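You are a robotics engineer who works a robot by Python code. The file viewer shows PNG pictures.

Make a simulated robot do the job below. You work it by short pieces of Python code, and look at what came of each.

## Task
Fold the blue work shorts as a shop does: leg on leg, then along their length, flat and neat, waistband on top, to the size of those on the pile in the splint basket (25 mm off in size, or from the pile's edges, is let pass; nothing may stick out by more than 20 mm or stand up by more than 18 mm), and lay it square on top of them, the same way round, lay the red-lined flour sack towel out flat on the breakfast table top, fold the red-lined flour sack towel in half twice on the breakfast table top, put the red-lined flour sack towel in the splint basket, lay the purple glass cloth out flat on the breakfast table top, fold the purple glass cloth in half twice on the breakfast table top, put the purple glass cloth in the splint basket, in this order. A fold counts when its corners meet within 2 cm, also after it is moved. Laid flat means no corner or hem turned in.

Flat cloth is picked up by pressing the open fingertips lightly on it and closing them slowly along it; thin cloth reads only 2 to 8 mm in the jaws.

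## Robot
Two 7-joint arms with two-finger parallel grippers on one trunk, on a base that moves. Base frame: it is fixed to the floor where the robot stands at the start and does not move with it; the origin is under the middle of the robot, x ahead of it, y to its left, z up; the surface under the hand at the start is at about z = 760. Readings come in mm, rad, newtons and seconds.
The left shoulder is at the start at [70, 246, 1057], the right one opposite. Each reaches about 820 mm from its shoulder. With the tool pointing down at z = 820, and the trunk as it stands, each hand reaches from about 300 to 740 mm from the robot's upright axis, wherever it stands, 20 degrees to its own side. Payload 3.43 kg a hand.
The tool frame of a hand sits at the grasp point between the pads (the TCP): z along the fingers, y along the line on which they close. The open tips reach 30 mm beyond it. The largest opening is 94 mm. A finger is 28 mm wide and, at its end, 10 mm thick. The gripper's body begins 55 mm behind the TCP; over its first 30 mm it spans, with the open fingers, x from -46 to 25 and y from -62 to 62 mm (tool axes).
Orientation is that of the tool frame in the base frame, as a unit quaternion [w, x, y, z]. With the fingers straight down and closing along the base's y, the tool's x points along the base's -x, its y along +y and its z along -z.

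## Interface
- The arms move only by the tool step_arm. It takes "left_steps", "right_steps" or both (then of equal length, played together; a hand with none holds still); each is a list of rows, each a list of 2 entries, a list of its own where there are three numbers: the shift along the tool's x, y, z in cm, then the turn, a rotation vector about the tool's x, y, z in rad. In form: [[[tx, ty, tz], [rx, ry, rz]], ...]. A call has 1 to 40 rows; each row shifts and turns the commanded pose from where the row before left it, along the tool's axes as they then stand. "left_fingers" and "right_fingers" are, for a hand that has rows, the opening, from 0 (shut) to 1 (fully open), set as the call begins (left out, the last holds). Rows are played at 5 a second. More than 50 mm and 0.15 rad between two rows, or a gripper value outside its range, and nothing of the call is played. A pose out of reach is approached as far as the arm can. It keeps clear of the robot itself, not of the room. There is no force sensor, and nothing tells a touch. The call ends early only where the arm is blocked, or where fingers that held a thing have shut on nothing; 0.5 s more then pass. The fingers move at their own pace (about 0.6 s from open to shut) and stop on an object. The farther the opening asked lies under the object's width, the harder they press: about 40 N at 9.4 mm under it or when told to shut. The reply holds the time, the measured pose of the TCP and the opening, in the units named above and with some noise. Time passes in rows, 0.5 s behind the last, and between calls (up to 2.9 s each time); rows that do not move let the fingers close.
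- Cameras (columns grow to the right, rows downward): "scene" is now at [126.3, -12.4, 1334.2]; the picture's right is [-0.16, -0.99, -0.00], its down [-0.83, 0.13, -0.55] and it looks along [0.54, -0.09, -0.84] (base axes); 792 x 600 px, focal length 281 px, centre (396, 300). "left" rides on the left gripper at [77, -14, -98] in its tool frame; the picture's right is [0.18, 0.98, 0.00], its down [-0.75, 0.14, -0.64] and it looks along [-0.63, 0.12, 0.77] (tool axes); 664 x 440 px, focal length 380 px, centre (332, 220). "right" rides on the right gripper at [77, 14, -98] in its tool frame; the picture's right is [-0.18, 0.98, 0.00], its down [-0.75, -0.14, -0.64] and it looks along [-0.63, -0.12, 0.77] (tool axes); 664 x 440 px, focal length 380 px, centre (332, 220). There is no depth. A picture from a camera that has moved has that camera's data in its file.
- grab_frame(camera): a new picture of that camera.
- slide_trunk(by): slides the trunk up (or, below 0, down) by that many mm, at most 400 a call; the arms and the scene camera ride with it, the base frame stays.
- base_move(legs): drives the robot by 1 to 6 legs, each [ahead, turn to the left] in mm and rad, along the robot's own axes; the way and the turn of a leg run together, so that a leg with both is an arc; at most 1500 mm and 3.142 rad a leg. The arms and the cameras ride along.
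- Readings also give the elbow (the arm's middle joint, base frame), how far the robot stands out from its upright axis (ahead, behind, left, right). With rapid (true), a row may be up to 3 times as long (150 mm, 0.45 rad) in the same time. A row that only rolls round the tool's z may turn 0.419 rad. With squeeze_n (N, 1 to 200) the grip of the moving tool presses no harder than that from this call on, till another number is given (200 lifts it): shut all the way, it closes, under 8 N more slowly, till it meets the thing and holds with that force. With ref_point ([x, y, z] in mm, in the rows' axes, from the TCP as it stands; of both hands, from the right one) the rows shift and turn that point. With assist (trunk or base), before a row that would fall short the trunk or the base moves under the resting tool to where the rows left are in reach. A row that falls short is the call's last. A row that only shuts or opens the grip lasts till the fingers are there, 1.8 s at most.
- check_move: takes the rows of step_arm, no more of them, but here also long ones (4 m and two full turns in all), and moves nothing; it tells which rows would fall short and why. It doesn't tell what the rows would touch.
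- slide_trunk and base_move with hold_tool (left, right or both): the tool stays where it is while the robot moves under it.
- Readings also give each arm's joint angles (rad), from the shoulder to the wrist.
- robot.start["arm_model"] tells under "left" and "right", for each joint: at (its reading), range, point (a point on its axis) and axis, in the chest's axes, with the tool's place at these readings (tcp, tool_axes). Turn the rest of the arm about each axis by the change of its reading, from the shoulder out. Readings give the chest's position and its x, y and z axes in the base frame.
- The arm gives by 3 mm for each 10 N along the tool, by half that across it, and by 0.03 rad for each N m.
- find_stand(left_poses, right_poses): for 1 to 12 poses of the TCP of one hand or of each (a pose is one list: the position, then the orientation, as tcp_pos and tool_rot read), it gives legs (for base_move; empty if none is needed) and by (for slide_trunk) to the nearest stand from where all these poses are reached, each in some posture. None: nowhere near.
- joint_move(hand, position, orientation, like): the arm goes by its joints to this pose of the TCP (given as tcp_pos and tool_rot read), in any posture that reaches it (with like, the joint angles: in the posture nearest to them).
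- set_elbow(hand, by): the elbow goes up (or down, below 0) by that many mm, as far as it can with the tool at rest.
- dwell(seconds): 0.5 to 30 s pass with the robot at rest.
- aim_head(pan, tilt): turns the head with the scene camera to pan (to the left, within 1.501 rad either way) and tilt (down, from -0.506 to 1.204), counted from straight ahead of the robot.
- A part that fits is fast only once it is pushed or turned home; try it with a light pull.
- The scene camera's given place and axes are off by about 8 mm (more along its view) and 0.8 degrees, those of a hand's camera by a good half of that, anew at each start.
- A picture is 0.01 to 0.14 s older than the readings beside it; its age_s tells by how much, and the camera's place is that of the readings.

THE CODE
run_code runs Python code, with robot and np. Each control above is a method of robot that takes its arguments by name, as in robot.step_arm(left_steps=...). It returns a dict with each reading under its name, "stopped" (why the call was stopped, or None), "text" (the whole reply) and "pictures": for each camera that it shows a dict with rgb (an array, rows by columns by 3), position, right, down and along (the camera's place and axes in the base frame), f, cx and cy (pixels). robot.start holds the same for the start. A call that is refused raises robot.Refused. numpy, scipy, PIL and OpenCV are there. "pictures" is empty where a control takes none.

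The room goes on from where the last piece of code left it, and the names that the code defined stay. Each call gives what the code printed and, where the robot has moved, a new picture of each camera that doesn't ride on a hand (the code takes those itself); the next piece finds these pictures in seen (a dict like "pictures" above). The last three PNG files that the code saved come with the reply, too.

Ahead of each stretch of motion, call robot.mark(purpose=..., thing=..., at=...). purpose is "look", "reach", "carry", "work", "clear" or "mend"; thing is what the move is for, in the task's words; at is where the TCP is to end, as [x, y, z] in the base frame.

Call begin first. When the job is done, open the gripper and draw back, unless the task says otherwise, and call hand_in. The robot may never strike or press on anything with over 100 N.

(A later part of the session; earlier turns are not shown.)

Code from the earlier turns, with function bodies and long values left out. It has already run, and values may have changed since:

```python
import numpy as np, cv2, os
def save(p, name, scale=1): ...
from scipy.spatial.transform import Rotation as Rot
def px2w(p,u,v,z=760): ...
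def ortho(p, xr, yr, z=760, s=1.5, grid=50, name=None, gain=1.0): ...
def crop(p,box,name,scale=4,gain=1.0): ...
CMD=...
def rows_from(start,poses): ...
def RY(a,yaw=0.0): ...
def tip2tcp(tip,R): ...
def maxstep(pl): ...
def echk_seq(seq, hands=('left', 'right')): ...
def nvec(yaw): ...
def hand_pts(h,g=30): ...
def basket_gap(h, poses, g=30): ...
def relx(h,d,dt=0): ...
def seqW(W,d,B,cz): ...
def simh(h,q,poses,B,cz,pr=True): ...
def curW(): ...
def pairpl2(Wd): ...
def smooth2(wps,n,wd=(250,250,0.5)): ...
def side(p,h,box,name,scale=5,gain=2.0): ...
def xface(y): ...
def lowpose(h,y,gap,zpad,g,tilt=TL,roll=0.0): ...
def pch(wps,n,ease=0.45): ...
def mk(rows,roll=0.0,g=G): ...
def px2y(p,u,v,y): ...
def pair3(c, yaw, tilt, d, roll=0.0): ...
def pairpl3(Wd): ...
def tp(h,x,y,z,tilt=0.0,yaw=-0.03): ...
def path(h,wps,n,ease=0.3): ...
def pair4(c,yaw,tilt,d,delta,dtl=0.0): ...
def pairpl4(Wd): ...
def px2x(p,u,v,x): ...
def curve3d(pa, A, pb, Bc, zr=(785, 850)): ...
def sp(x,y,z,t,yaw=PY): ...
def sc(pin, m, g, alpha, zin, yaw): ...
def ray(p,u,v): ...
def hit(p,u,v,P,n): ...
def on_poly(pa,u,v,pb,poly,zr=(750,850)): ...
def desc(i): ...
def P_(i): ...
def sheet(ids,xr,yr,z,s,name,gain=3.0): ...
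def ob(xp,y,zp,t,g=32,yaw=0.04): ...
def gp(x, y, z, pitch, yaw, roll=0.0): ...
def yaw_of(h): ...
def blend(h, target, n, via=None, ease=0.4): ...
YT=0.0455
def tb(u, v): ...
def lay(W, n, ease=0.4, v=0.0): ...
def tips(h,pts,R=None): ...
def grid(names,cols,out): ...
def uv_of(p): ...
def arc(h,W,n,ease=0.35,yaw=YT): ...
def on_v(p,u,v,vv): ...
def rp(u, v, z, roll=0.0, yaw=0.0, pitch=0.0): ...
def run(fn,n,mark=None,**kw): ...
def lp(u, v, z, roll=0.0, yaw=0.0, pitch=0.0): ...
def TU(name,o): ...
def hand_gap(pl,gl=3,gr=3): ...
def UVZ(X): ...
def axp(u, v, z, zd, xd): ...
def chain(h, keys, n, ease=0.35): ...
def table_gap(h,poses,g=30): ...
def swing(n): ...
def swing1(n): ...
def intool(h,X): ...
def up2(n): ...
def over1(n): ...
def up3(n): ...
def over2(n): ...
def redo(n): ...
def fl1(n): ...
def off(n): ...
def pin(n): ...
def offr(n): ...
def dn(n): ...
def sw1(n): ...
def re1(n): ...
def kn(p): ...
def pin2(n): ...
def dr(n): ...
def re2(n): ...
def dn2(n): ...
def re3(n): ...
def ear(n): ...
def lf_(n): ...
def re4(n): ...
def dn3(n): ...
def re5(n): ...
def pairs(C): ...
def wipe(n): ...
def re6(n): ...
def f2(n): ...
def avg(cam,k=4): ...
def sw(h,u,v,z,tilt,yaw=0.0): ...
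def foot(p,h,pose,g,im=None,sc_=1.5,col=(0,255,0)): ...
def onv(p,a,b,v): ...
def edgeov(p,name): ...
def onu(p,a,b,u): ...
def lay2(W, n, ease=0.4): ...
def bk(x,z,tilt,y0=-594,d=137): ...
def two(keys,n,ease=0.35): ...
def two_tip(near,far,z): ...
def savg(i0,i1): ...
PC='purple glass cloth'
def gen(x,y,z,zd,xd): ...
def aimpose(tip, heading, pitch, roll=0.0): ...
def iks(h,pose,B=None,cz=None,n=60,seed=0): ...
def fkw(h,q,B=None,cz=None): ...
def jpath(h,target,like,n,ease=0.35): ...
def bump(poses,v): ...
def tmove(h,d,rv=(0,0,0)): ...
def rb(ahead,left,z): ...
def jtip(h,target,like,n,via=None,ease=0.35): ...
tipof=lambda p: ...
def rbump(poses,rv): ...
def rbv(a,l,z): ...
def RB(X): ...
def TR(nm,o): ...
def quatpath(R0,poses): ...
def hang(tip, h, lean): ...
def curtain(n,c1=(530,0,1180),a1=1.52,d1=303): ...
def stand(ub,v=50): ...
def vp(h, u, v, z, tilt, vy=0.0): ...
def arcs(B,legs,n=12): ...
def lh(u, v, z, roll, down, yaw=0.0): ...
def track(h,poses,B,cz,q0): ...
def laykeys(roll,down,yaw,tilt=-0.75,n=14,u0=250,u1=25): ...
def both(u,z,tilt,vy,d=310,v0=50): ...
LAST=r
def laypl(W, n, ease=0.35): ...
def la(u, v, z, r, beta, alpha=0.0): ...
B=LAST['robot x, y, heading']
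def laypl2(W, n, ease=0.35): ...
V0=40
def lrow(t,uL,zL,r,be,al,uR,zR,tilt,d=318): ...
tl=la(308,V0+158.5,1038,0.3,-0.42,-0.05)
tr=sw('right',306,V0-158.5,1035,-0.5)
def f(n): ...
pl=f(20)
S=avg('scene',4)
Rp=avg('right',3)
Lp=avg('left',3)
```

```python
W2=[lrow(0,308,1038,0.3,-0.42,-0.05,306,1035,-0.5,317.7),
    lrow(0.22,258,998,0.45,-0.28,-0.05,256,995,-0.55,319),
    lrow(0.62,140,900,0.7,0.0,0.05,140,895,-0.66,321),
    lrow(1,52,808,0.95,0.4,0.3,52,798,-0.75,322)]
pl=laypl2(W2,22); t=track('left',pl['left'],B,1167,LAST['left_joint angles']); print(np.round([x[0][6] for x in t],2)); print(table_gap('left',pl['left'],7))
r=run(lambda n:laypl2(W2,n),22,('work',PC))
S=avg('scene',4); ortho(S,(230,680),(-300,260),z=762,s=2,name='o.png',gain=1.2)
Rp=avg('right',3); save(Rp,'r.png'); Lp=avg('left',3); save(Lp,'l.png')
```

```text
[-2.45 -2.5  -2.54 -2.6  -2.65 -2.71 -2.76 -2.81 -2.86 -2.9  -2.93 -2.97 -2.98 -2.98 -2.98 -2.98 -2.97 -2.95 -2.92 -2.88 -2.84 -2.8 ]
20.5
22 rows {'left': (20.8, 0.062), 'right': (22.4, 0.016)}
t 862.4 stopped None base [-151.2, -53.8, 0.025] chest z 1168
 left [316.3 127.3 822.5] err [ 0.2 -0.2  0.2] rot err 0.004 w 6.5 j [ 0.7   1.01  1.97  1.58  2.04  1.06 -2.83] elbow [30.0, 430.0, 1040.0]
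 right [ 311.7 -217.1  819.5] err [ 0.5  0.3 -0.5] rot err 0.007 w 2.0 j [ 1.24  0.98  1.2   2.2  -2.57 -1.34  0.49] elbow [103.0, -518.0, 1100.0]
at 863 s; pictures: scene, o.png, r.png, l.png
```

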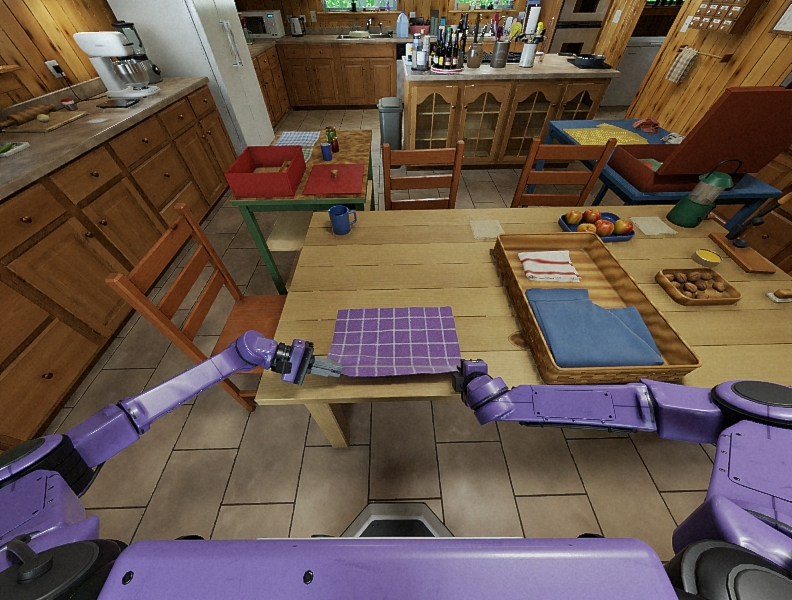

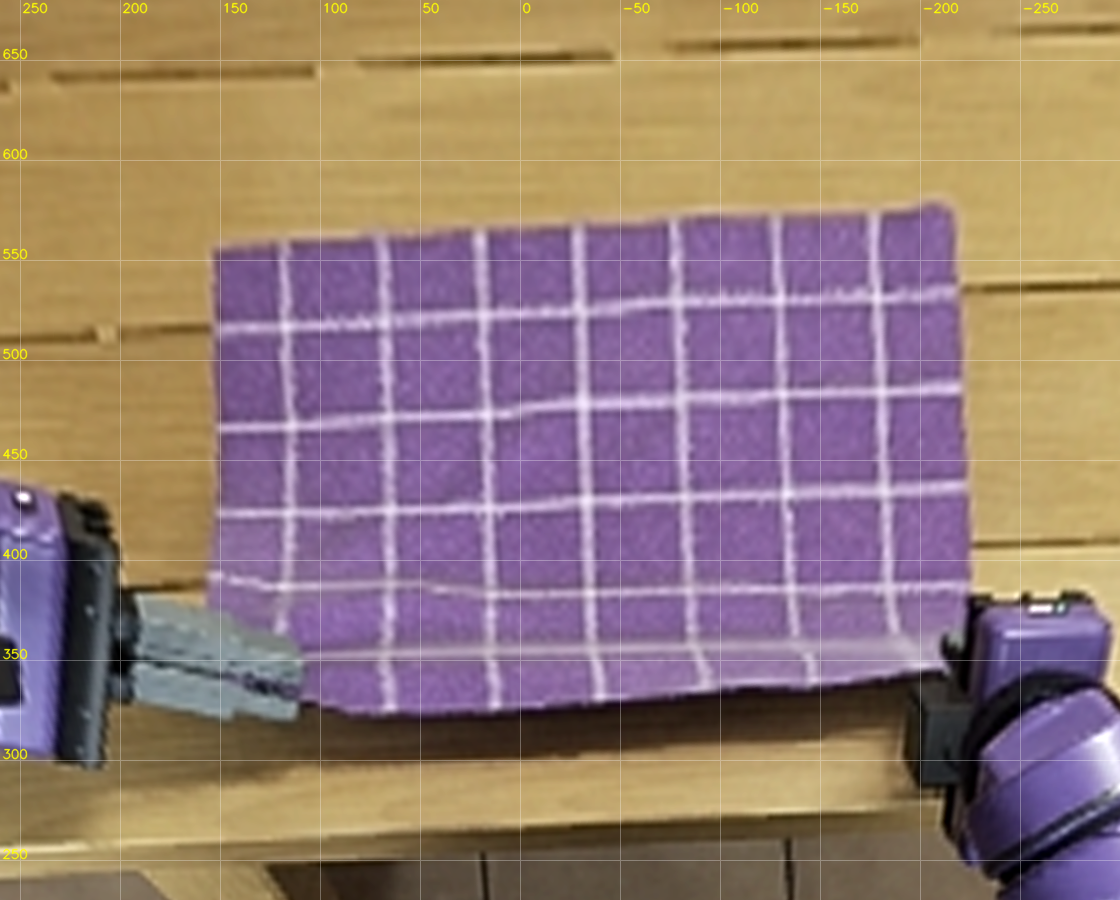

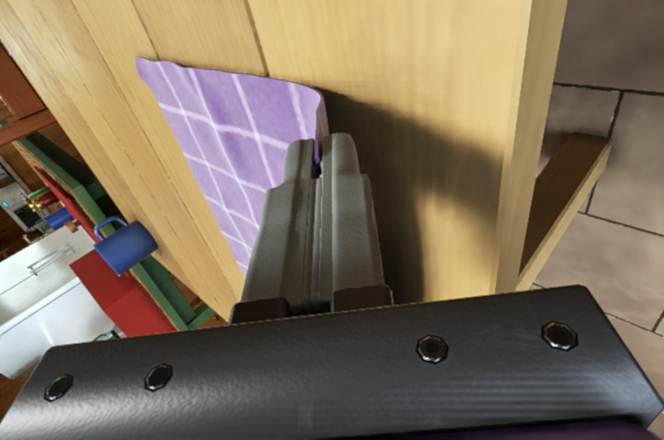

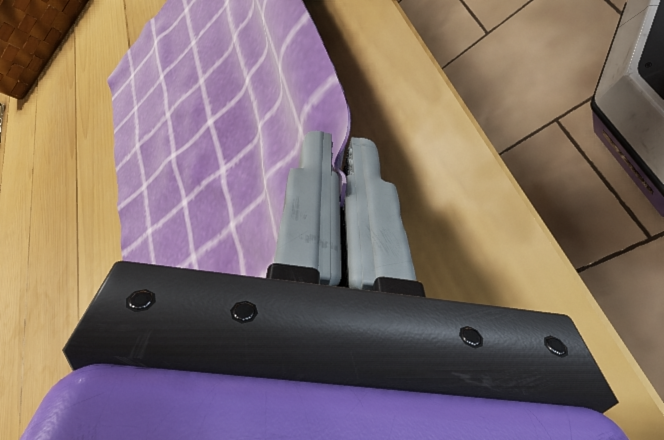

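```python
w=lrow(1,37,786,1.05,0.52,0.36,39,777,-0.8,322.5)
tl=la(*w[1:7]); tr=sw('right',*w[7:]); print(table_gap('left',[tl],20),table_gap('right',[tr],20))
r=run(lambda n:{'left':blend('left',tl,n),'right':blend('right',tr,n)},5,('work',PC))
if r and not r['stopped']:
    S=avg('scene',3); ortho(S,(230,680),(-300,260),z=762,s=2,name='o.png',gain=1.2)
    Lp=avg('left',2); save(Lp,'l.png'); Rp=avg('right',2); save(Rp,'r.png')
```

```text
7.5 4.1
5 rows {'left': (6.0, 0.035), 'right': (6.4, 0.012)}
t 864.2 stopped None base [-151.2, -53.8, 0.025] chest z 1168
 left [300.9 123.9 803.4] err [ 0.4 -0.7 -0.1] rot err 0.005 w 6.5 j [ 0.72  1.05  1.9   1.68  1.9   0.94 -2.7 ] elbow [25.0, 436.0, 1048.0]
 right [ 298.  -218.   797.9] err [ 0.9 -0.1 -0. ] rot err 0.004 w 2.0 j [ 1.18  0.97  1.16  2.18 -2.73 -1.36  0.59] elbow [99.0, -516.0, 1086.0]
at 864 s; pictures: scene, o.png, l.png, r.png
```

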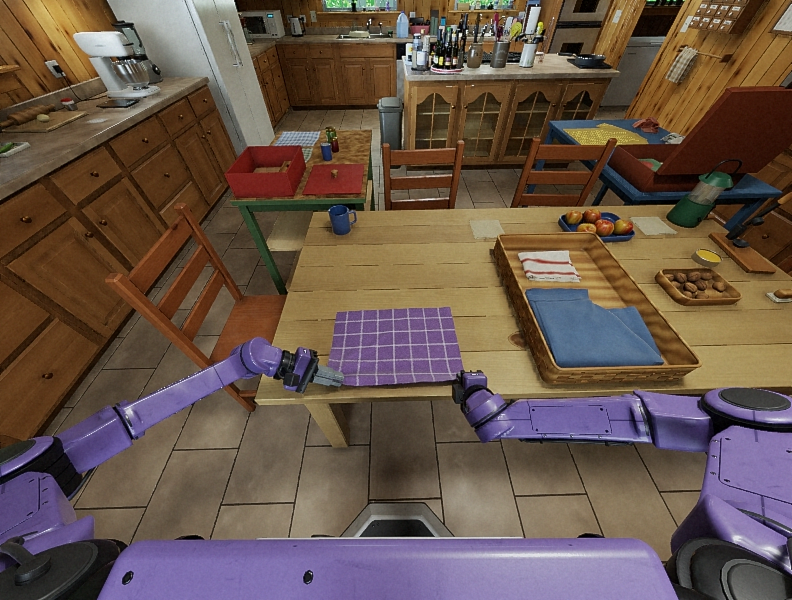

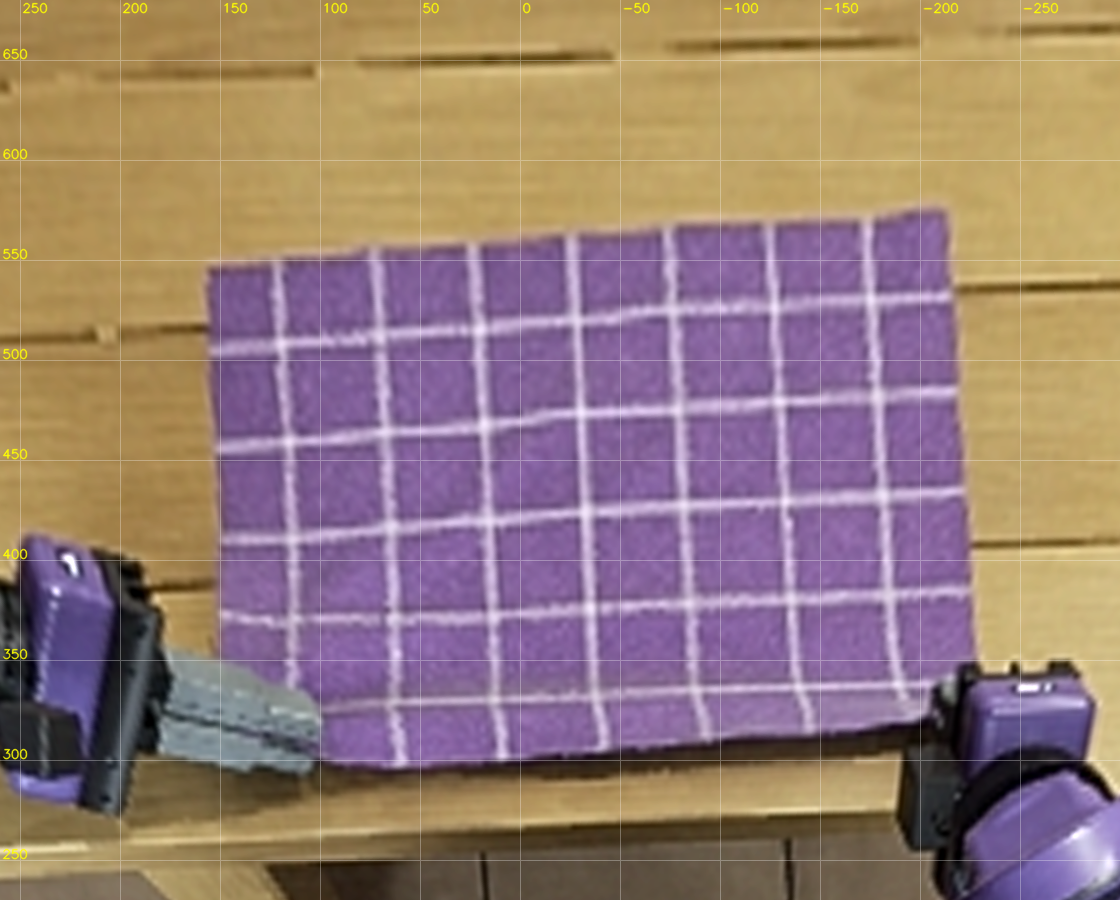

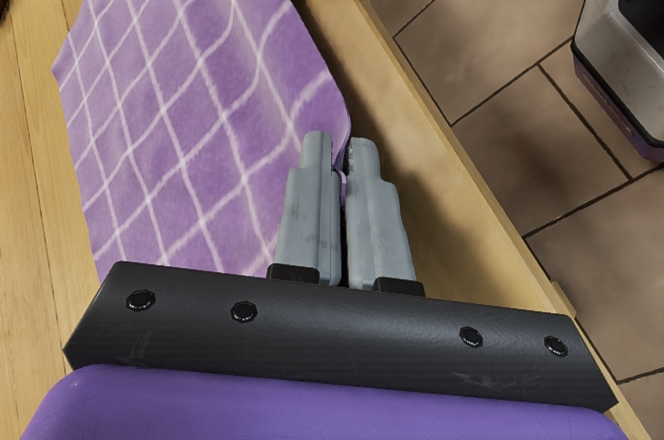

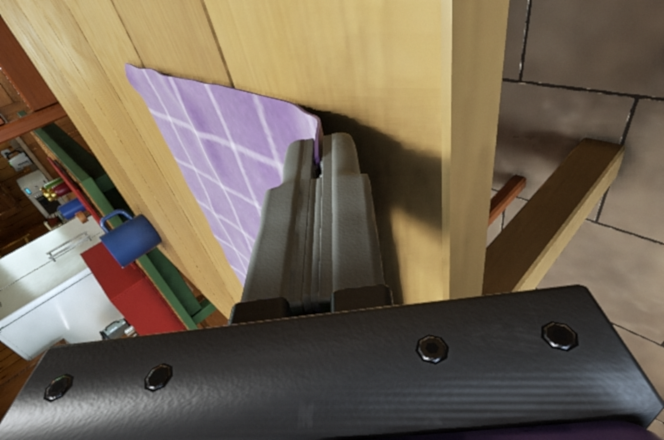

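```python
def f(n):
    L=[CMD['left']]*2+blend('left',tmove('left',[22,0,-42]),n-2)
    R=[CMD['right']]*2+blend('right',vp('right',4,V0-158.7-4,805,-0.85,0.12),n-2)
    return {'left':L,'right':R}
r=run(f,8,('clear',PC),lf=0.2,rf=0.2)
S=avg('scene',4); ortho(S,(230,680),(-300,260),z=762,s=2,name='o.png',gain=1.2)
Lp=avg('left',3); save(Lp,'l.png'); Rp=avg('right',3); save(Rp,'r.png')
```

```text
8 rows {'left': (9.5, 0.0), 'right': (9.1, 0.026)}
t 867.2 stopped None base [-151.2, -53.8, 0.025] chest z 1168
 left [280.7 149.5 837.9] err [-0.  -0.6 -0.3] rot err 0.006 w 18.4 j [ 0.71  1.2   1.94  1.82  1.95  0.96 -2.7 ] elbow [-0.0, 458.0, 1076.0]
 right [ 262.2 -227.9  823.7] err [ 0.6 -0.9 -1. ] rot err 0.007 w 19.0 j [ 1.92  0.56  0.3   2.36 -2.87 -1.32  1.35] elbow [175.0, -436.0, 1228.0]
at 867 s; pictures: scene, o.png, l.png, r.png
```

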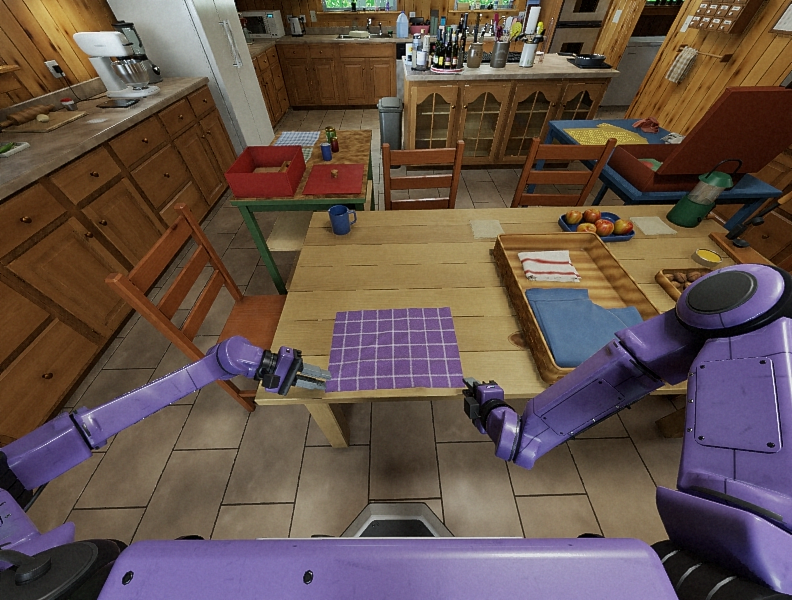

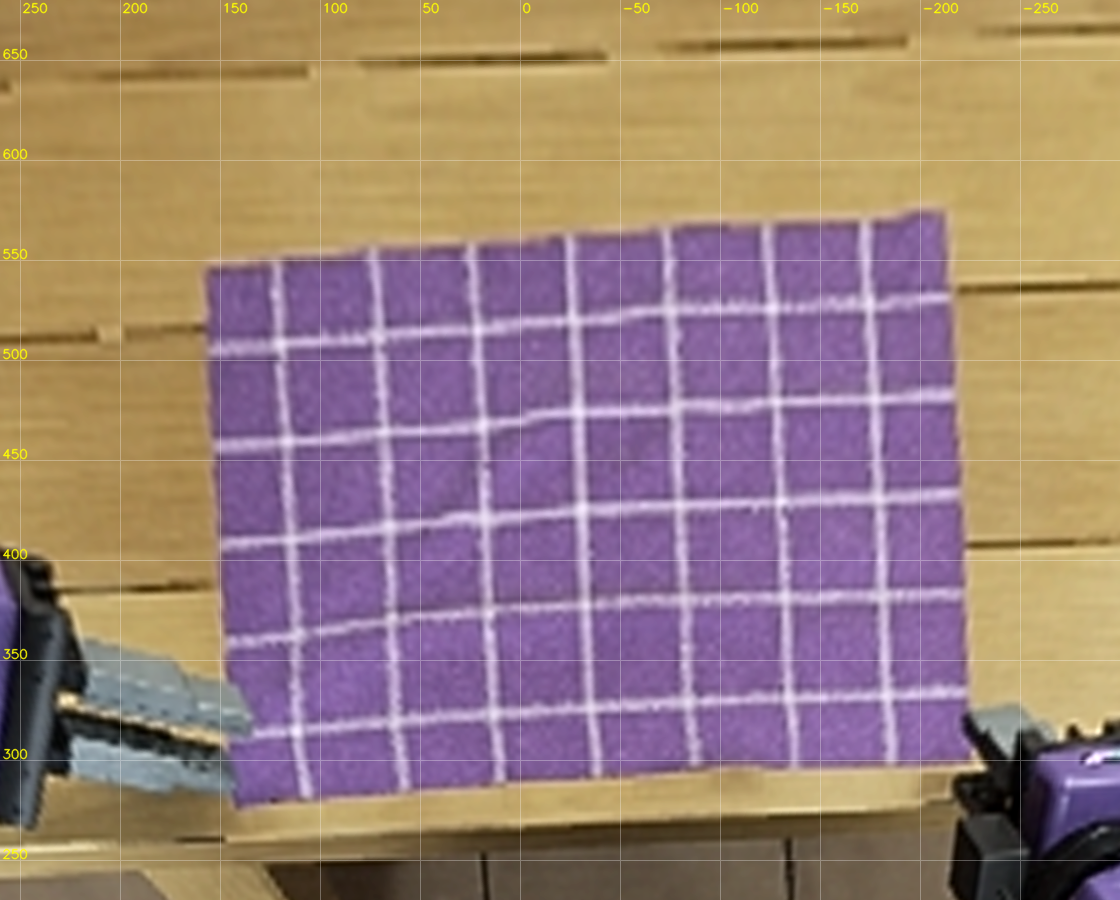

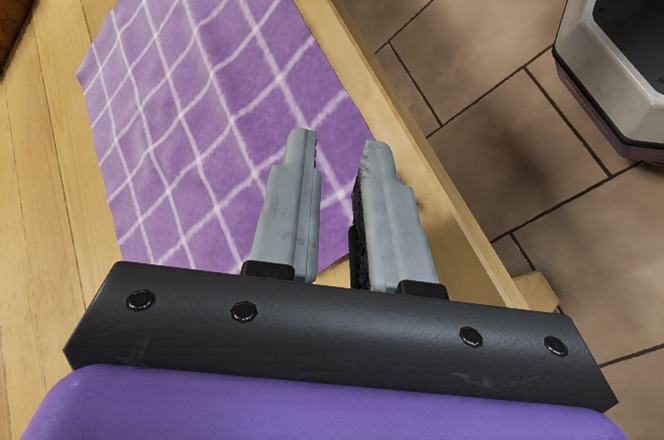

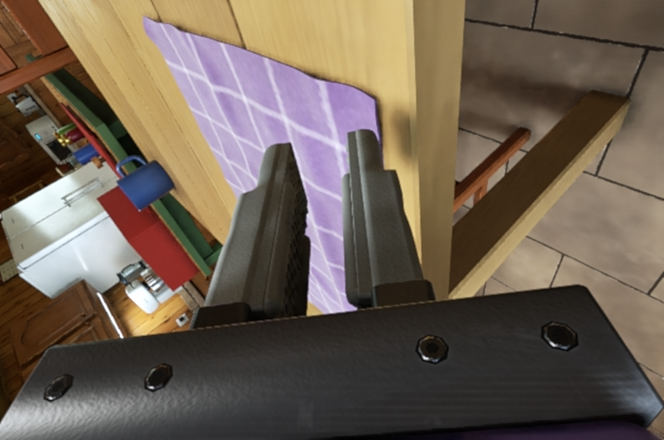

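```python
crop(S,(315,295,480,400),'c.png',6,1.3)
def upp(h,u,v,z,tilt,psi,g):
    # pose from the middle of the upper fingertip's inner face; psi: turned inward about the vertical
    P,R=sw(h,u,v,z,tilt,psi*(-1 if h=='left' else 1)); n=R.apply([0,1,0]); n=n*np.sign(n[2])
    return (P-n*g/2,R)
B=LAST['robot x, y, heading']
for psi in (0.2,0.35):
  for h,v in (('left',222),('right',-105)):
    for u,z,t in ((-35,776,-1.3),(-5,790,-1.46)):
        P=upp(h,u,v,z,t,psi,60); o=iks(h,P,B,1168,n=40)
        print(psi,h,u,[(np.round(x[0],2).tolist(),round(float(x[2]),2)) for x in o[:4]])
```

```text
0.2 left -35 [([-0.52, 0.76, 2.46, 2.04, 1.89, -0.8, 0.51], 0.11), ([1.4, -0.26, 0.0, 2.05, -0.91, 2.52, -2.56], 0.15), ([0.2, 1.01, 1.64, 2.05, 2.32, -1.32, 0.81], 0.47), ([0.56, 0.98, 1.24, 2.05, 2.49, -1.52, 0.96], 0.37)]
0.2 left -5 [([-0.41, 0.71, 2.44, 1.93, 1.67, -0.83, 0.74], 0.12), ([1.37, -0.38, -0.1, 1.93, -0.85, 2.62, -2.51], 0.02), ([-0.03, 0.91, 1.97, 1.93, 2.02, -1.17, 0.84], 0.58), ([1.38, -0.1, 0.06, 1.93, -1.21, 2.66, -2.82], 0.18)]
0.2 right -35 [([1.34, 0.32, 0.27, 2.04, -2.84, -2.25, 1.87], 0.02), ([1.41, -0.0, 0.1, 2.04, -2.41, -2.44, 2.28], 0.4), ([2.63, 2.37, -0.66, 2.04, 1.87, -0.74, 0.51], 0.2), ([0.61, 1.0, 1.21, 2.04, 2.47, -1.47, 0.96], 0.4)]
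0.2 right -5 [([1.32, 0.31, 0.29, 1.92, -2.84, -2.34, 1.95], 0.02), ([1.39, -0.02, 0.09, 1.92, -2.33, -2.57, 2.4], 0.29), ([2.63, 2.55, -0.53, 1.92, 1.43, -0.62, 0.76], 0.02), ([2.63, 2.55, -0.54, 1.92, -2.02, 0.62, -2.7], 0.02)]
0.35 left -35 [([0.85, 1.0, 0.94, 2.05, -1.55, 1.45, -2.92], 0.08), ([1.16, 0.79, 0.55, 2.05, -1.5, 1.74, -2.91], 0.09), ([-0.52, 0.85, 2.5, 2.04, 1.75, -0.64, 0.6], 0.06), ([0.16, 1.09, 1.72, 2.05, 2.12, -1.09, 0.81], 0.47)]
0.35 left -5 [([0.74, 0.98, 1.11, 1.93, -1.7, 1.45, -2.84], 0.16), ([1.16, 0.73, 0.57, 1.93, -1.62, 1.84, -2.87], 0.13), ([-0.4, 0.8, 2.46, 1.93, 1.5, -0.7, 0.89], 0.11), ([-0.03, 0.99, 2.0, 1.93, 1.84, -1.0, 0.93], 0.57)]
0.35 right -35 [([1.42, 0.16, 0.09, 2.03, -2.84, -2.26, 2.02], 0.02), ([2.45, 2.55, -0.35, 2.03, 1.31, -0.27, 0.66], 0.02), ([2.61, 2.31, -0.59, 2.03, 1.68, -0.54, 0.61], 0.26), ([0.85, 1.02, 0.96, 2.03, -1.55, 1.37, -2.88], 0.13)]
0.35 right -5 [([1.39, 0.18, 0.12, 1.91, -2.84, -2.35, 2.1], 0.02), ([2.59, 2.55, -0.42, 1.91, 0.98, -0.42, 1.1], 0.02), ([2.7, 2.39, -0.59, 1.91, -2.1, 0.58, -2.49], 0.18), ([2.76, 2.34, -0.67, 1.91, 1.44, -0.64, 0.93], 0.21)]
at 867 s; pictures: c.png
```

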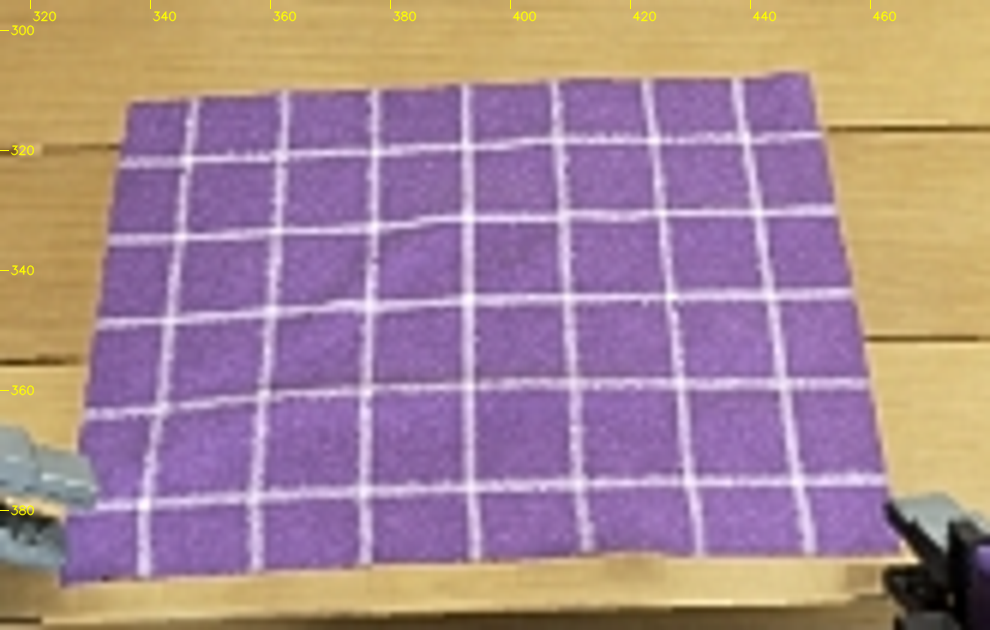

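```python
def fp(h,u,v,z,tilt,psi):
    # the edge grip (tilt -1.46, turned in by psi) rolled about the table's edge direction
    R=RY(tilt+1.46,YT)*sw(h,0,0,0,-1.46,psi*(-1 if h=='left' else 1))[1]; return tip2tcp((*tb(u,v),z),R)
B=LAST['robot x, y, heading']; B2=[B[0]+110*np.cos(B[2]),B[1]+110*np.sin(B[2]),B[2]]
FK=[(-7,761,-1.46,B),(-2,795,-1.22,B),(12,825,-0.85,B),(32,838,-0.5,B),(142,838,-0.5,B2),(175,822,-0.1,B2),(210,795,0.25,B2),(232,778,0.5,B2)]
for psi in (0.2,0.35):
  for name,h,v,q0 in (('twin','left',222,[0.16,1.09,1.72,2.05,-1.02,1.09,-2.33]),('pos','left',222,[0.16,1.09,1.72,2.05,2.12,-1.09,0.81]),('high','left',222,[1.41,0.1,0.1,2.04,-2.6,-2.35,2.1]),('high','right',-105,[1.41,0.1,0.1,2.04,-2.6,-2.35,2.1])):
    q=q0; print(psi,name,h)
    for u,z,t,Bq in FK:
        q,ep,er=track(h,[fp(h,u,v,z,t,psi)],Bq,1168,q)[0]; print('   ',np.round(q,2),round(ep,1),round(er,2))
```

```text
0.2 twin left
    [ 0.22  0.95  1.69  1.93 -1.72  1.33 -2.97] 0.0 0.0
    [ 1.13  0.97  0.85  2.22 -1.22  1.57 -2.98] 0.0 0.05
    [ 1.69  0.97  0.64  2.4  -0.43  1.23 -2.98] 0.0 0.0
    [ 2.13  0.75  0.48  2.29  0.46  0.75 -2.98] 0.0 0.0
    [ 2.14  0.75  0.47  2.29  0.46  0.74 -2.98] 0.0 0.0
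    [ 2.    0.68  0.66  1.89  1.57  0.77 -2.98] 0.4 0.97
    [ 1.52  0.61  1.16  1.33  1.57  1.43 -2.98] 0.6 1.54
    [ 1.37  0.29  1.2   0.69  1.57  1.87 -2.98] 1.5 1.98
0.2 pos left
    [ 0.13  0.94  1.79  1.93  2.12 -1.28  0.89] 0.0 0.0
    [ 0.18  1.08  1.86  2.21  2.54 -1.16  0.58] 0.0 0.0
    [-0.35  0.73  2.55  2.44  2.84 -1.15 -0.42] 40.4 0.44
    [-0.5  -0.38  2.55  2.41  2.84 -1.62 -1.66] 102.8 0.75
    [-0.5  -0.38  2.55  2.42  2.84 -1.62 -1.67] 104.4 0.75
    [-0.13 -0.38  2.55  2.1   2.84 -2.08 -1.34] 120.9 0.98
    [ 0.17 -0.38  2.55  1.69  2.84 -2.33 -1.01] 146.9 1.27
    [ 0.42 -0.38  2.55  1.31  2.84 -2.5  -0.69] 166.6 1.57
0.2 high left
    [ 1.34  0.2   0.24  1.93 -2.58 -2.5   2.15] 0.0 0.0
    [ 1.67  0.06  0.16  2.21 -2.56 -2.15  2.1 ] 0.0 0.0
    [ 2.14 -0.13  0.12  2.4  -2.81 -1.32  2.04] 0.0 0.0
    [ 2.34  0.23  0.21  2.29 -2.84 -0.5   1.37] 0.0 0.0
    [ 2.34  0.24  0.2   2.29 -2.84 -0.49  1.36] 0.0 0.0
    [ 2.28  0.    0.1   1.89 -2.84  0.35  1.16] 0.0 0.0
    [ 1.95 -0.24 -0.18  1.32 -2.84  1.13  0.97] 0.0 0.0
    [ 1.52 -0.27 -0.63  0.66 -2.84  1.85  0.83] 0.0 0.0
0.2 high right
    [ 1.37  0.16  0.2   1.92 -2.6  -2.46  2.15] 0.0 0.0
    [ 1.69  0.02  0.12  2.2  -2.6  -2.1   2.11] 0.0 0.0
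    [ 2.16 -0.26  0.07  2.38 -2.84 -1.3   2.17] 2.6 0.02
    [ 2.33  0.25  0.22  2.26 -2.84 -0.46  1.3 ] 0.0 0.0
    [ 2.32  0.24  0.22  2.26 -2.84 -0.46  1.3 ] 0.0 0.0
    [ 2.26 -0.02  0.11  1.85 -2.84  0.38  1.14] 0.0 0.0
    [ 1.93 -0.27 -0.2   1.27 -2.84  1.18  0.95] 0.0 0.0
    [ 1.45 -0.26 -0.7   0.51 -2.84  1.93  0.82] 0.0 0.0
0.35 twin left
    [ 0.24  1.03  1.69  1.93 -1.77  1.16 -2.79] 0.0 0.0
    [ 0.32  1.19  1.73  2.2  -1.26  0.97 -2.98] 0.0 0.0
    [ 1.63  1.16  0.7   2.38 -0.45  0.91 -2.98] 0.0 0.0
    [ 2.15  0.86  0.41  2.27  0.43  0.52 -2.98] 0.0 0.0
    [ 2.16  0.86  0.4   2.27  0.43  0.52 -2.98] 0.0 0.0
    [ 2.25 -0.1  -0.05  1.88  1.23 -0.59 -2.4 ] 0.0 0.0
    [ 1.93 -0.17 -0.2   1.32  1.07 -1.19 -1.69] 0.0 0.0
    [ 1.58 -0.06 -0.16  0.69  1.06 -1.73 -1.17] 0.0 0.0
0.35 pos left
    [ 0.19  1.02  1.75  1.93  1.97 -1.13  0.97] 0.0 0.0
    [ 0.25  1.18  1.81  2.2   2.39 -0.95  0.65] 0.0 0.0
    [ 0.92  1.3   1.42  2.41  2.84 -0.91  0.31] 55.1 0.42
    [-0.52 -0.38  2.55  2.45  2.84 -1.67 -1.88] 103.6 0.99
    [-0.53 -0.38  2.55  2.45  2.84 -1.67 -1.89] 105.1 1.0
    [-0.16 -0.38  2.55  2.14  2.84 -2.07 -1.47] 124.6 1.15
    [ 0.14 -0.38  2.55  1.75  2.84 -2.31 -1.11] 152.4 1.39
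    [ 0.36 -0.38  2.55  1.41  2.84 -2.46 -0.79] 172.1 1.65
0.35 high left
    [ 1.39  0.14  0.11  1.93 -2.69 -2.45  2.19] 0.0 0.0
    [ 1.69 -0.02  0.03  2.2  -2.71 -2.13  2.21] 0.0 0.0
    [ 2.11 -0.38 -0.07  2.38 -2.84 -1.47  2.49] 30.0 0.17
    [ 2.27  0.61  0.25  2.27 -2.84 -0.42  0.96] 0.0 0.0
    [ 2.27  0.62  0.25  2.27 -2.84 -0.41  0.95] 0.0 0.0
    [ 2.24  0.17  0.12  1.88 -2.75  0.39  0.91] 0.0 0.0
    [ 1.95 -0.09 -0.1   1.32 -2.84  1.14  0.88] 0.0 0.0
    [ 1.54 -0.18 -0.49  0.69 -2.84  1.82  0.79] 0.0 0.0
0.35 high right
    [ 1.41  0.1   0.08  1.91 -2.73 -2.41  2.2 ] 0.0 0.0
    [ 1.71 -0.05 -0.    2.19 -2.75 -2.09  2.22] 0.0 0.0
    [ 2.11 -0.38 -0.1   2.36 -2.84 -1.47  2.51] 41.8 0.23
    [ 2.25  0.6   0.27  2.24 -2.84 -0.37  0.9 ] 0.0 0.0
    [ 2.25  0.59  0.27  2.24 -2.84 -0.37  0.91] 0.0 0.0
    [ 2.23  0.14  0.12  1.84 -2.75  0.43  0.89] 0.0 0.0
    [ 1.92 -0.13 -0.12  1.26 -2.84  1.18  0.86] 0.0 0.0
    [ 1.47 -0.18 -0.55  0.54 -2.84  1.91  0.78] 0.0 0.0
at 867 s; pictures: none, as the robot has not moved
```

```python
RZ180=Rot.from_rotvec([0,0,np.pi])
def inw(P): return (P[0],P[1]*RZ180)
psi=0.25
q=[0.22,0.95,1.69,1.93,-1.72,1.33,0.17]
for u,z,t,Bq in FK:
    q,ep,er=track('left',[inw(fp('left',u,222,z,t,psi))],Bq,1168,q)[0]; print('   ',np.round(q,2),round(ep,1),round(er,2))
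TL=inw(upp('left',-32,222,778,-1.3,psi,60)); TR_=upp('right',-28,-104,778,-1.3,psi,60)
print('rot',(CMD['left'][1].inv()*TL[1]).magnitude())
for name,via in (('direct',None),('down',inw(sw('left',-15,228,812,-0.7,-0.5))),('down2',inw(sw('left',-15,228,812,-0.85,-0.3)))):
    pl=chain('left',([(0.5,via)] if via else [])+[(1,TL)],16)
    t=track('left',pl,B,1168,LAST['left_joint angles']); print(name)
    for x in t[::2]+[t[-1]]: print('  ',np.round(x[0],2),round(x[1],1))
```

```text
[ 0.24  0.98  1.67  1.93 -1.73  1.28  0.22] 0.0 0.0
    [ 0.31  1.13  1.72  2.21 -1.24  1.13  0.03] 0.0 0.0
    [ 0.56  1.23  1.8   2.39 -0.36  1.08 -0.35] 0.0 0.0
    [ 0.82  1.17  1.86  2.29  0.39  1.2  -0.74] 0.0 0.0
    [ 0.82  1.18  1.86  2.29  0.39  1.2  -0.74] 0.0 0.0
    [ 1.01  0.95  1.85  1.89  0.87  1.46 -1.13] 0.0 0.0
    [ 1.13  0.66  1.76  1.32  1.08  1.74 -1.48] 0.0 0.0
    [ 1.21  0.33  1.62  0.67  1.16  2.01 -1.87] 0.0 0.0
rot 1.196098294176774
direct
   [ 0.68  1.23  1.94  1.85  1.97  0.87 -2.68] 0.0
   [ 0.6   1.29  1.95  1.96  2.    0.63 -2.61] 0.0
   [ 0.52  1.35  1.92  2.06  2.    0.34 -2.5 ] 0.0
   [ 0.85  1.37  1.44  2.14  2.05 -0.07 -2.36] 0.0
   [ 0.87  1.34  1.27  2.18  2.22 -0.45 -2.41] 0.0
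   [ 0.76  1.26  1.26  2.18  2.29 -0.79 -2.36] 0.0
   [ 0.65  1.16  1.27  2.14  2.34 -1.09 -2.3 ] 0.0
   [ 0.55  1.07  1.31  2.08  2.38 -1.32 -2.25] 0.0
   [ 0.5   1.03  1.32  2.05  2.4  -1.4  -2.23] 0.0
down
   [ 0.7   1.24  1.93  1.89  1.91  0.87 -2.6 ] 0.0
   [ 0.71  1.33  1.88  2.06  1.68  0.64 -2.23] 0.0
   [ 0.73  1.38  1.81  2.23  1.05  0.53 -1.54] 0.0
   [ 0.63  1.36  1.83  2.37  0.3   0.76 -0.95] 0.0
   [ 0.5   1.32  1.82  2.42 -0.22  0.92 -0.65] 0.0
   [ 0.32  1.28  1.81  2.37 -0.73  0.95 -0.32] 0.0
   [ 0.19  1.18  1.79  2.26 -1.16  1.04 -0.09] 0.0
   [ 0.12  1.08  1.78  2.12 -1.46  1.14  0.06] 0.0
   [ 0.09  1.03  1.78  2.05 -1.57  1.19  0.11] 0.0
down2
   [ 0.69  1.25  1.93  1.9   1.92  0.83 -2.59] 0.0
   [ 0.68  1.36  1.87  2.09  1.67  0.52 -2.14] 0.0
   [ 0.61  1.4   1.86  2.28  0.63  0.44 -1.07] 0.0
   [ 0.4   1.33  1.94  2.41 -0.19  0.84 -0.57] 0.0
   [ 0.29  1.24  1.91  2.42 -0.62  1.09 -0.44] 0.0
   [ 0.18  1.2   1.88  2.34 -0.95  1.08 -0.25] 0.0
   [ 0.1   1.13  1.86  2.23 -1.25  1.1  -0.07] 0.0
   [ 0.05  1.06  1.84  2.11 -1.49  1.14  0.06] 0.0
   [ 0.04  1.03  1.84  2.05 -1.58  1.16  0.11] 0.0
at 867 s; pictures: none, as the robot has not moved
```

```python
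for nm,q in (('NL',(325,392.6)),('NR',(465.3,387.6)),('FL',(336.6,312)),('FR',(449.6,307))): print(nm,np.round(uv_of(px2w(S,*q,761)),1))
vL=inw(sw('left',-15,228,815,-0.7,-0.5)); vR=sw('right',-14,-114,800,-1.05,0.15)
def trans(n): return {'left':chain('left',[(0.5,vL),(0.8,inw(sw('left',-40,226,785,-1.1,-0.32))),(1,TL)],n),'right':chain('right',[(0.5,vR),(0.8,sw('right',-34,-108,775,-1.22,0.22)),(1,TR_)],n)}
pl=trans(16); print(maxstep(pl),table_gap('left',pl['left'],60),table_gap('right',pl['right'],60),hand_gap(pl,60,60).min())
seq=[({h:pl[h][i] for h in pl},B,1168) for i in range(1,16,2)]
seq+=[({'left':inw(upp('left',30,222,760,-1.3,psi,60)),'right':upp('right',38,-104,760,-1.3,psi,60)},B,1168),({'left':inw(upp('left',-6,222,760,-1.3,psi,60)),'right':upp('right',-6,-104,760,-1.3,psi,60)},B,1168)]
seq+=[({'left':inw(fp('left',u,222,z,t,psi)),'right':fp('right',u,-104,z,t,psi)},Bq,1168) for u,z,t,Bq in FK]
print(len(seq),echk_seq(seq))
```

```text
NL [ 13.3 242.4]
NR [  18.5 -127. ]
FL [284.5 244.8]
FR [ 296.  -125.8]
{'left': (np.float64(13.9), np.float64(0.119)), 'right': (np.float64(10.2), np.float64(0.046))} 29.5 25.0 234.0
18 right hand would fall short: row 13, 14, 15, 16, 17, 18 (row 13: joint 5 at its end (1 is at the shoulder); short by 5.0 mm and 0.052 rad; another posture of the arm reaches the last pose; with assist the robot looks for a place from which the rows are in reach)
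at 867 s; pictures: scene
```

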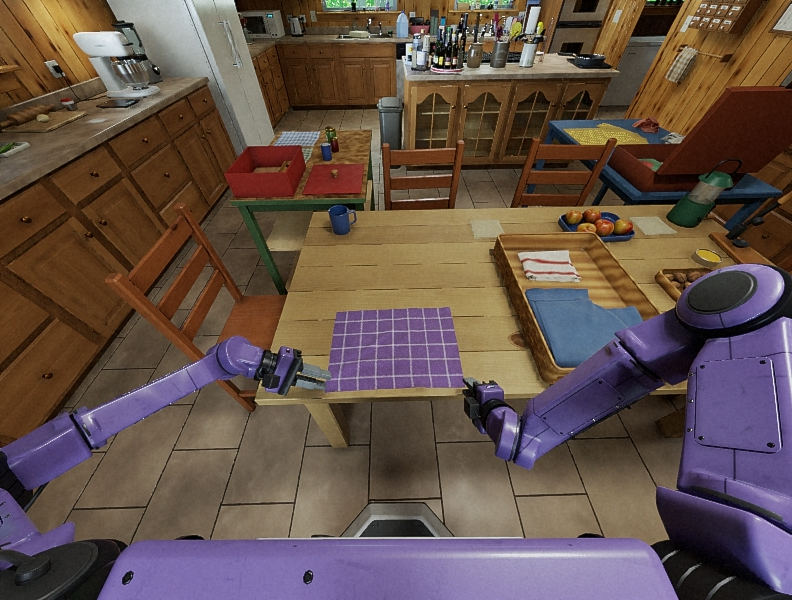

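```python
for pr in (0.12,0.0,-0.1):
  for FKx in (FK,[(-7,761,-1.46,B),(0,797,-1.25,B),(25,830,-0.95,B),(55,845,-0.6,B),(142,845,-0.6,[B[0]+87,B[1]+2,B[2]]),(175,822,-0.1,[B[0]+87,B[1]+2,B[2]]),(210,795,0.25,[B[0]+87,B[1]+2,B[2]]),(232,778,0.45,[B[0]+87,B[1]+2,B[2]])]):
    seq=[({'right':sw('right',-14,-114,800,-1.05,pr)},B,1168),({'right':upp('right',-28,-104,778,-1.3,pr,60)},B,1168),({'right':upp('right',38,-104,760,-1.3,pr,60)},B,1168),({'right':upp('right',-6,-104,760,-1.3,pr,60)},B,1168)]
    seq+=[({'right':fp('right',u,-104,z,t,pr)},Bq,1168) for u,z,t,Bq in FKx]
    print(pr,echk_seq(seq,('right',))[:260])
```

```text
0.12 every row is in reach
0.12 every row is in reach
0.0 every row is in reach
0.0 right hand would fall short: row 12 (row 12: the arm is stretched; short by 3.0 mm and 0.017 rad; the last pose is in reach with the trunk moved by -50.0 mm; with assist the robot looks for a place from which the rows are in reach)
-0.1 every row is in reach
-0.1 right hand would fall short: row 12 (row 12: the arm is stretched; short by 4.0 mm and 0.017 rad; the last pose is in reach with the trunk moved by -50.0 mm; with assist the robot looks for a place from which the rows are in reach)
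at 867 s; pictures: scene
```

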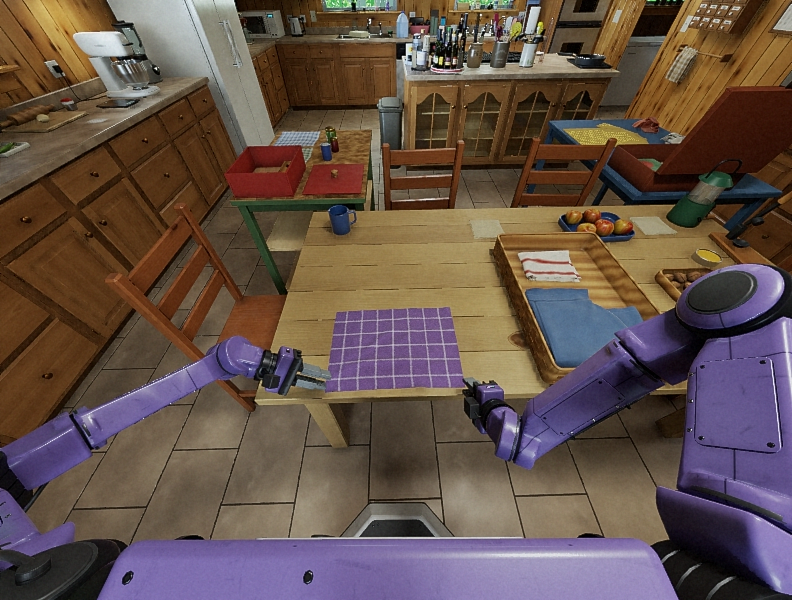

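```python
PS=0.08
TL=inw(upp('left',-28,223,776,-1.3,PS,60)); TR_=upp('right',-26,-108,776,-1.3,PS,60)
vL=inw(sw('left',-15,228,815,-0.7,-0.45)); vR=sw('right',-14,-114,800,-1.05,0.08)
def trans(n): return {'left':chain('left',[(0.5,vL),(0.8,inw(sw('left',-38,226,783,-1.1,-0.2))),(1,TL)],n),'right':chain('right',[(0.5,vR),(0.8,sw('right',-33,-110,772,-1.22,0.08)),(1,TR_)],n)}
pl=trans(16); print(maxstep(pl),table_gap('left',pl['left'],60),table_gap('right',pl['right'],60),hand_gap(pl,60,60).min())
seq=[({h:pl[h][i] for h in pl},B,1168) for i in range(1,16,2)]
seq+=[({'left':inw(upp('left',30,222,760,-1.3,PS,60)),'right':upp('right',38,-107,760,-1.3,PS,60)},B,1168),({'left':inw(upp('left',-6,222,760,-1.3,PS,60)),'right':upp('right',-6,-107,760,-1.3,PS,60)},B,1168)]
seq+=[({'left':inw(fp('left',u,222,z,t,PS)),'right':fp('right',u,-107,z,t,PS)},Bq,1168) for u,z,t,Bq in FK]
txt=echk_seq(seq); print(txt)
if 'every row' in txt:
    r=run(trans,16,('reach',PC),lf=60/94,rf=60/94)
    S=avg('scene',4); Lp=avg('left',4); save(Lp,'l.png'); Rp=avg('right',4); save(Rp,'r.png')
```

```text
{'left': (np.float64(14.1), np.float64(0.125)), 'right': (np.float64(10.9), np.float64(0.042))} 29.5 25.2 201.0
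every row is in reach
16 rows {'left': (14.1, 0.125), 'right': (10.9, 0.042)}
t 870.8 stopped None base [-151.2, -53.8, 0.025] chest z 1168
 left [199.  122.7 755.4] err [-0.2 -0.1  0.3] rot err 0.004 w 60.2 j [ 0.13  0.92  1.73  2.03 -1.57  1.43 -0.04] elbow [-62.0, 410.0, 973.0]
 right [ 217.2 -213.7  755. ] err [ 0.7 -0.  -0.1] rot err 0.002 w 60.2 j [ 1.32  0.32  0.35  2.02 -2.68 -2.32  1.91] elbow [191.0, -371.0, 1072.0]
at 871 s; pictures: scene, l.png, r.png
```

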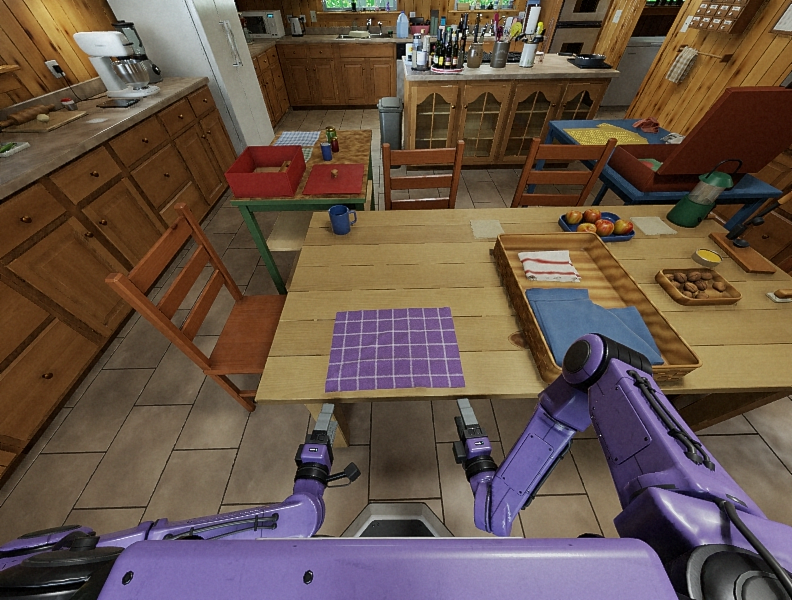

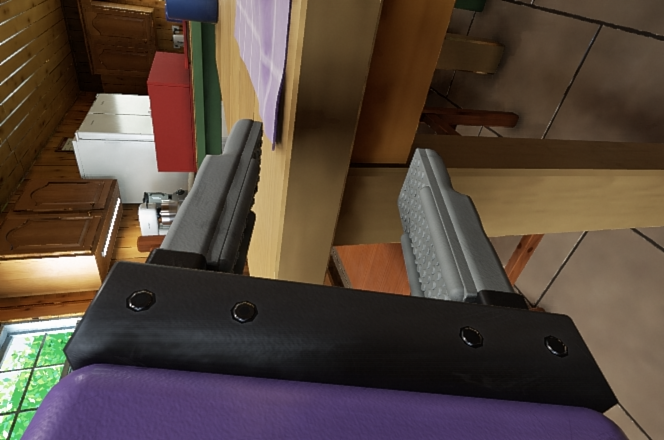

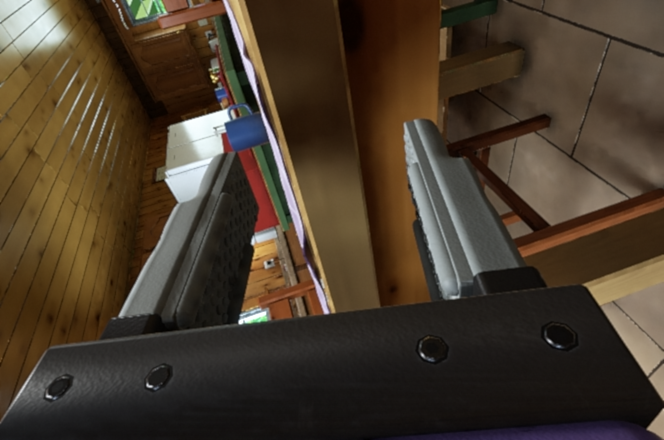

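```python
crop(S,(315,365,480,410),'c.png',7,1.3); crop(Lp,(225,0,335,170),'l.png',5,1.3); crop(Rp,(200,0,350,200),'r.png',4,1.3)
```

```text
at 871 s; pictures: c.png, l.png, r.png
```

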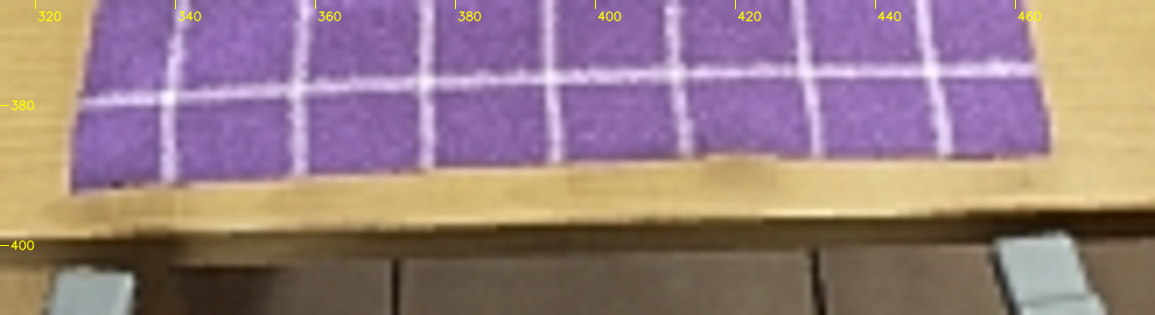

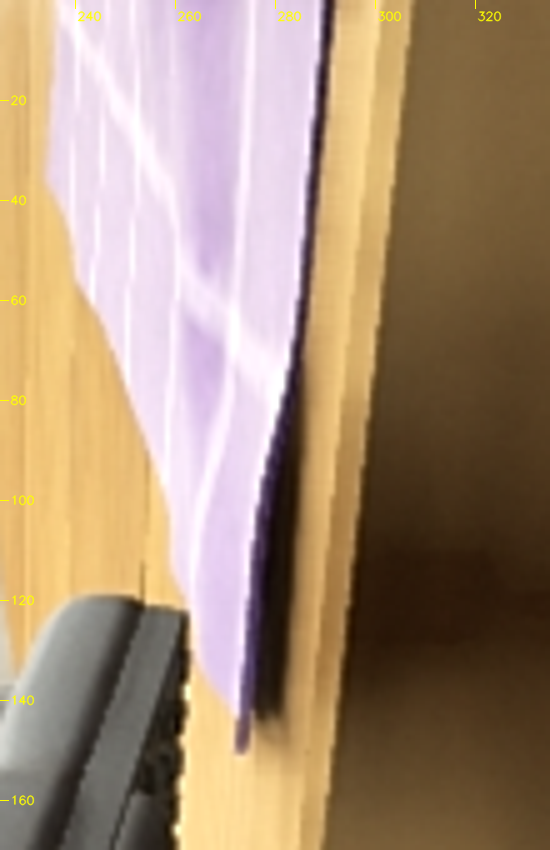

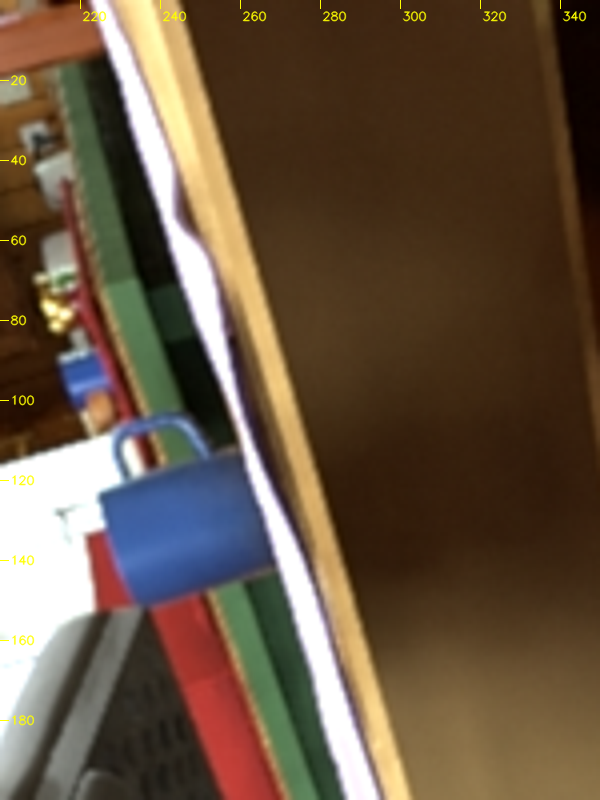

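```python
for nm,q,z in (('NL',(325,392.8),765),('edgeL',(325,398.8),760),('NR',(465,387.6),762),('edgeR',(465,394.7),760),('mid',(394,388.8),762),('edgeM',(394,397),760),('fingL',(328,403.2),786),('fingR',(462.5,398.5),786)): print(nm,np.round(uv_of(px2w(S,*q,z)),1))
X=TU('NL',[(S,325,392.8),(Lp,273,150)])
print(np.round(Lp['position']),np.round(Rp['position']))
for q in [(292,100),(297,100),(285,165),(290,165)]: print(q,np.round(onu(Lp,*q,0),1))
```

```text
NL [ 10.7 241.3]
edgeL [ -3.2 240.2]
NR [  17.9 -125.7]
edgeR [  -0.4 -122.7]
mid [18.8 61.5]
edgeM [-2.4 61.9]
fingL [-25.  224.5]
fingR [ -20.6 -108.3]
NL [ 10.9 240.7 765.2] [0.6 0.6]
[102.  45. 799.] [ 135. -301.  763.]
(292, 100) [ -0.  210.  760.6]
(297, 100) [ -0.  209.8 758.3]
(285, 165) [ -0.  242.8 760.7]
(290, 165) [ -0.  242.7 758.2]
at 871 s; pictures: none, as the robot has not moved
```

```python
def UL(u,z,t=-1.3,g=60,v=223): return inw(upp('left',u,v,z,t,PS,g))
def UR(u,z,t=-1.3,g=60,v=-108): return upp('right',u,v,z,t,PS,g)
r=run(lambda n:two([(0.55,(UL(24,774),UR(30,773))),(0.75,(UL(33,768),UR(39,768))),(1,(UL(33,759.3),UR(39,759.3)))],n),10,('reach',PC))
Lp=avg('left',3); crop(Lp,(200,20,420,240),'l.png',4,1.3); Rp=avg('right',3); crop(Rp,(170,20,390,240),'r.png',4,1.3)
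```

```text
10 rows {'left': (10.6, 0.0), 'right': (11.6, 0.0)}
t 873.2 stopped None base [-151.2, -53.8, 0.025] chest z 1169
 left [260.4 125.7 740.2] err [0.2 0.2 1.8] rot err 0.009 w 60.9 j [ 0.24  0.85  1.76  1.88 -1.43  1.3   0.04] elbow [-35.0, 396.0, 964.0]
 right [ 282.1 -211.1  739.6] err [ 0.6 -0.4  1.2] rot err 0.007 w 60.9 j [ 1.43  0.05  0.2   1.86 -2.55 -2.1   2.04] elbow [210.0, -299.0, 1100.0]
at 873 s; pictures: scene, l.png, r.png
```

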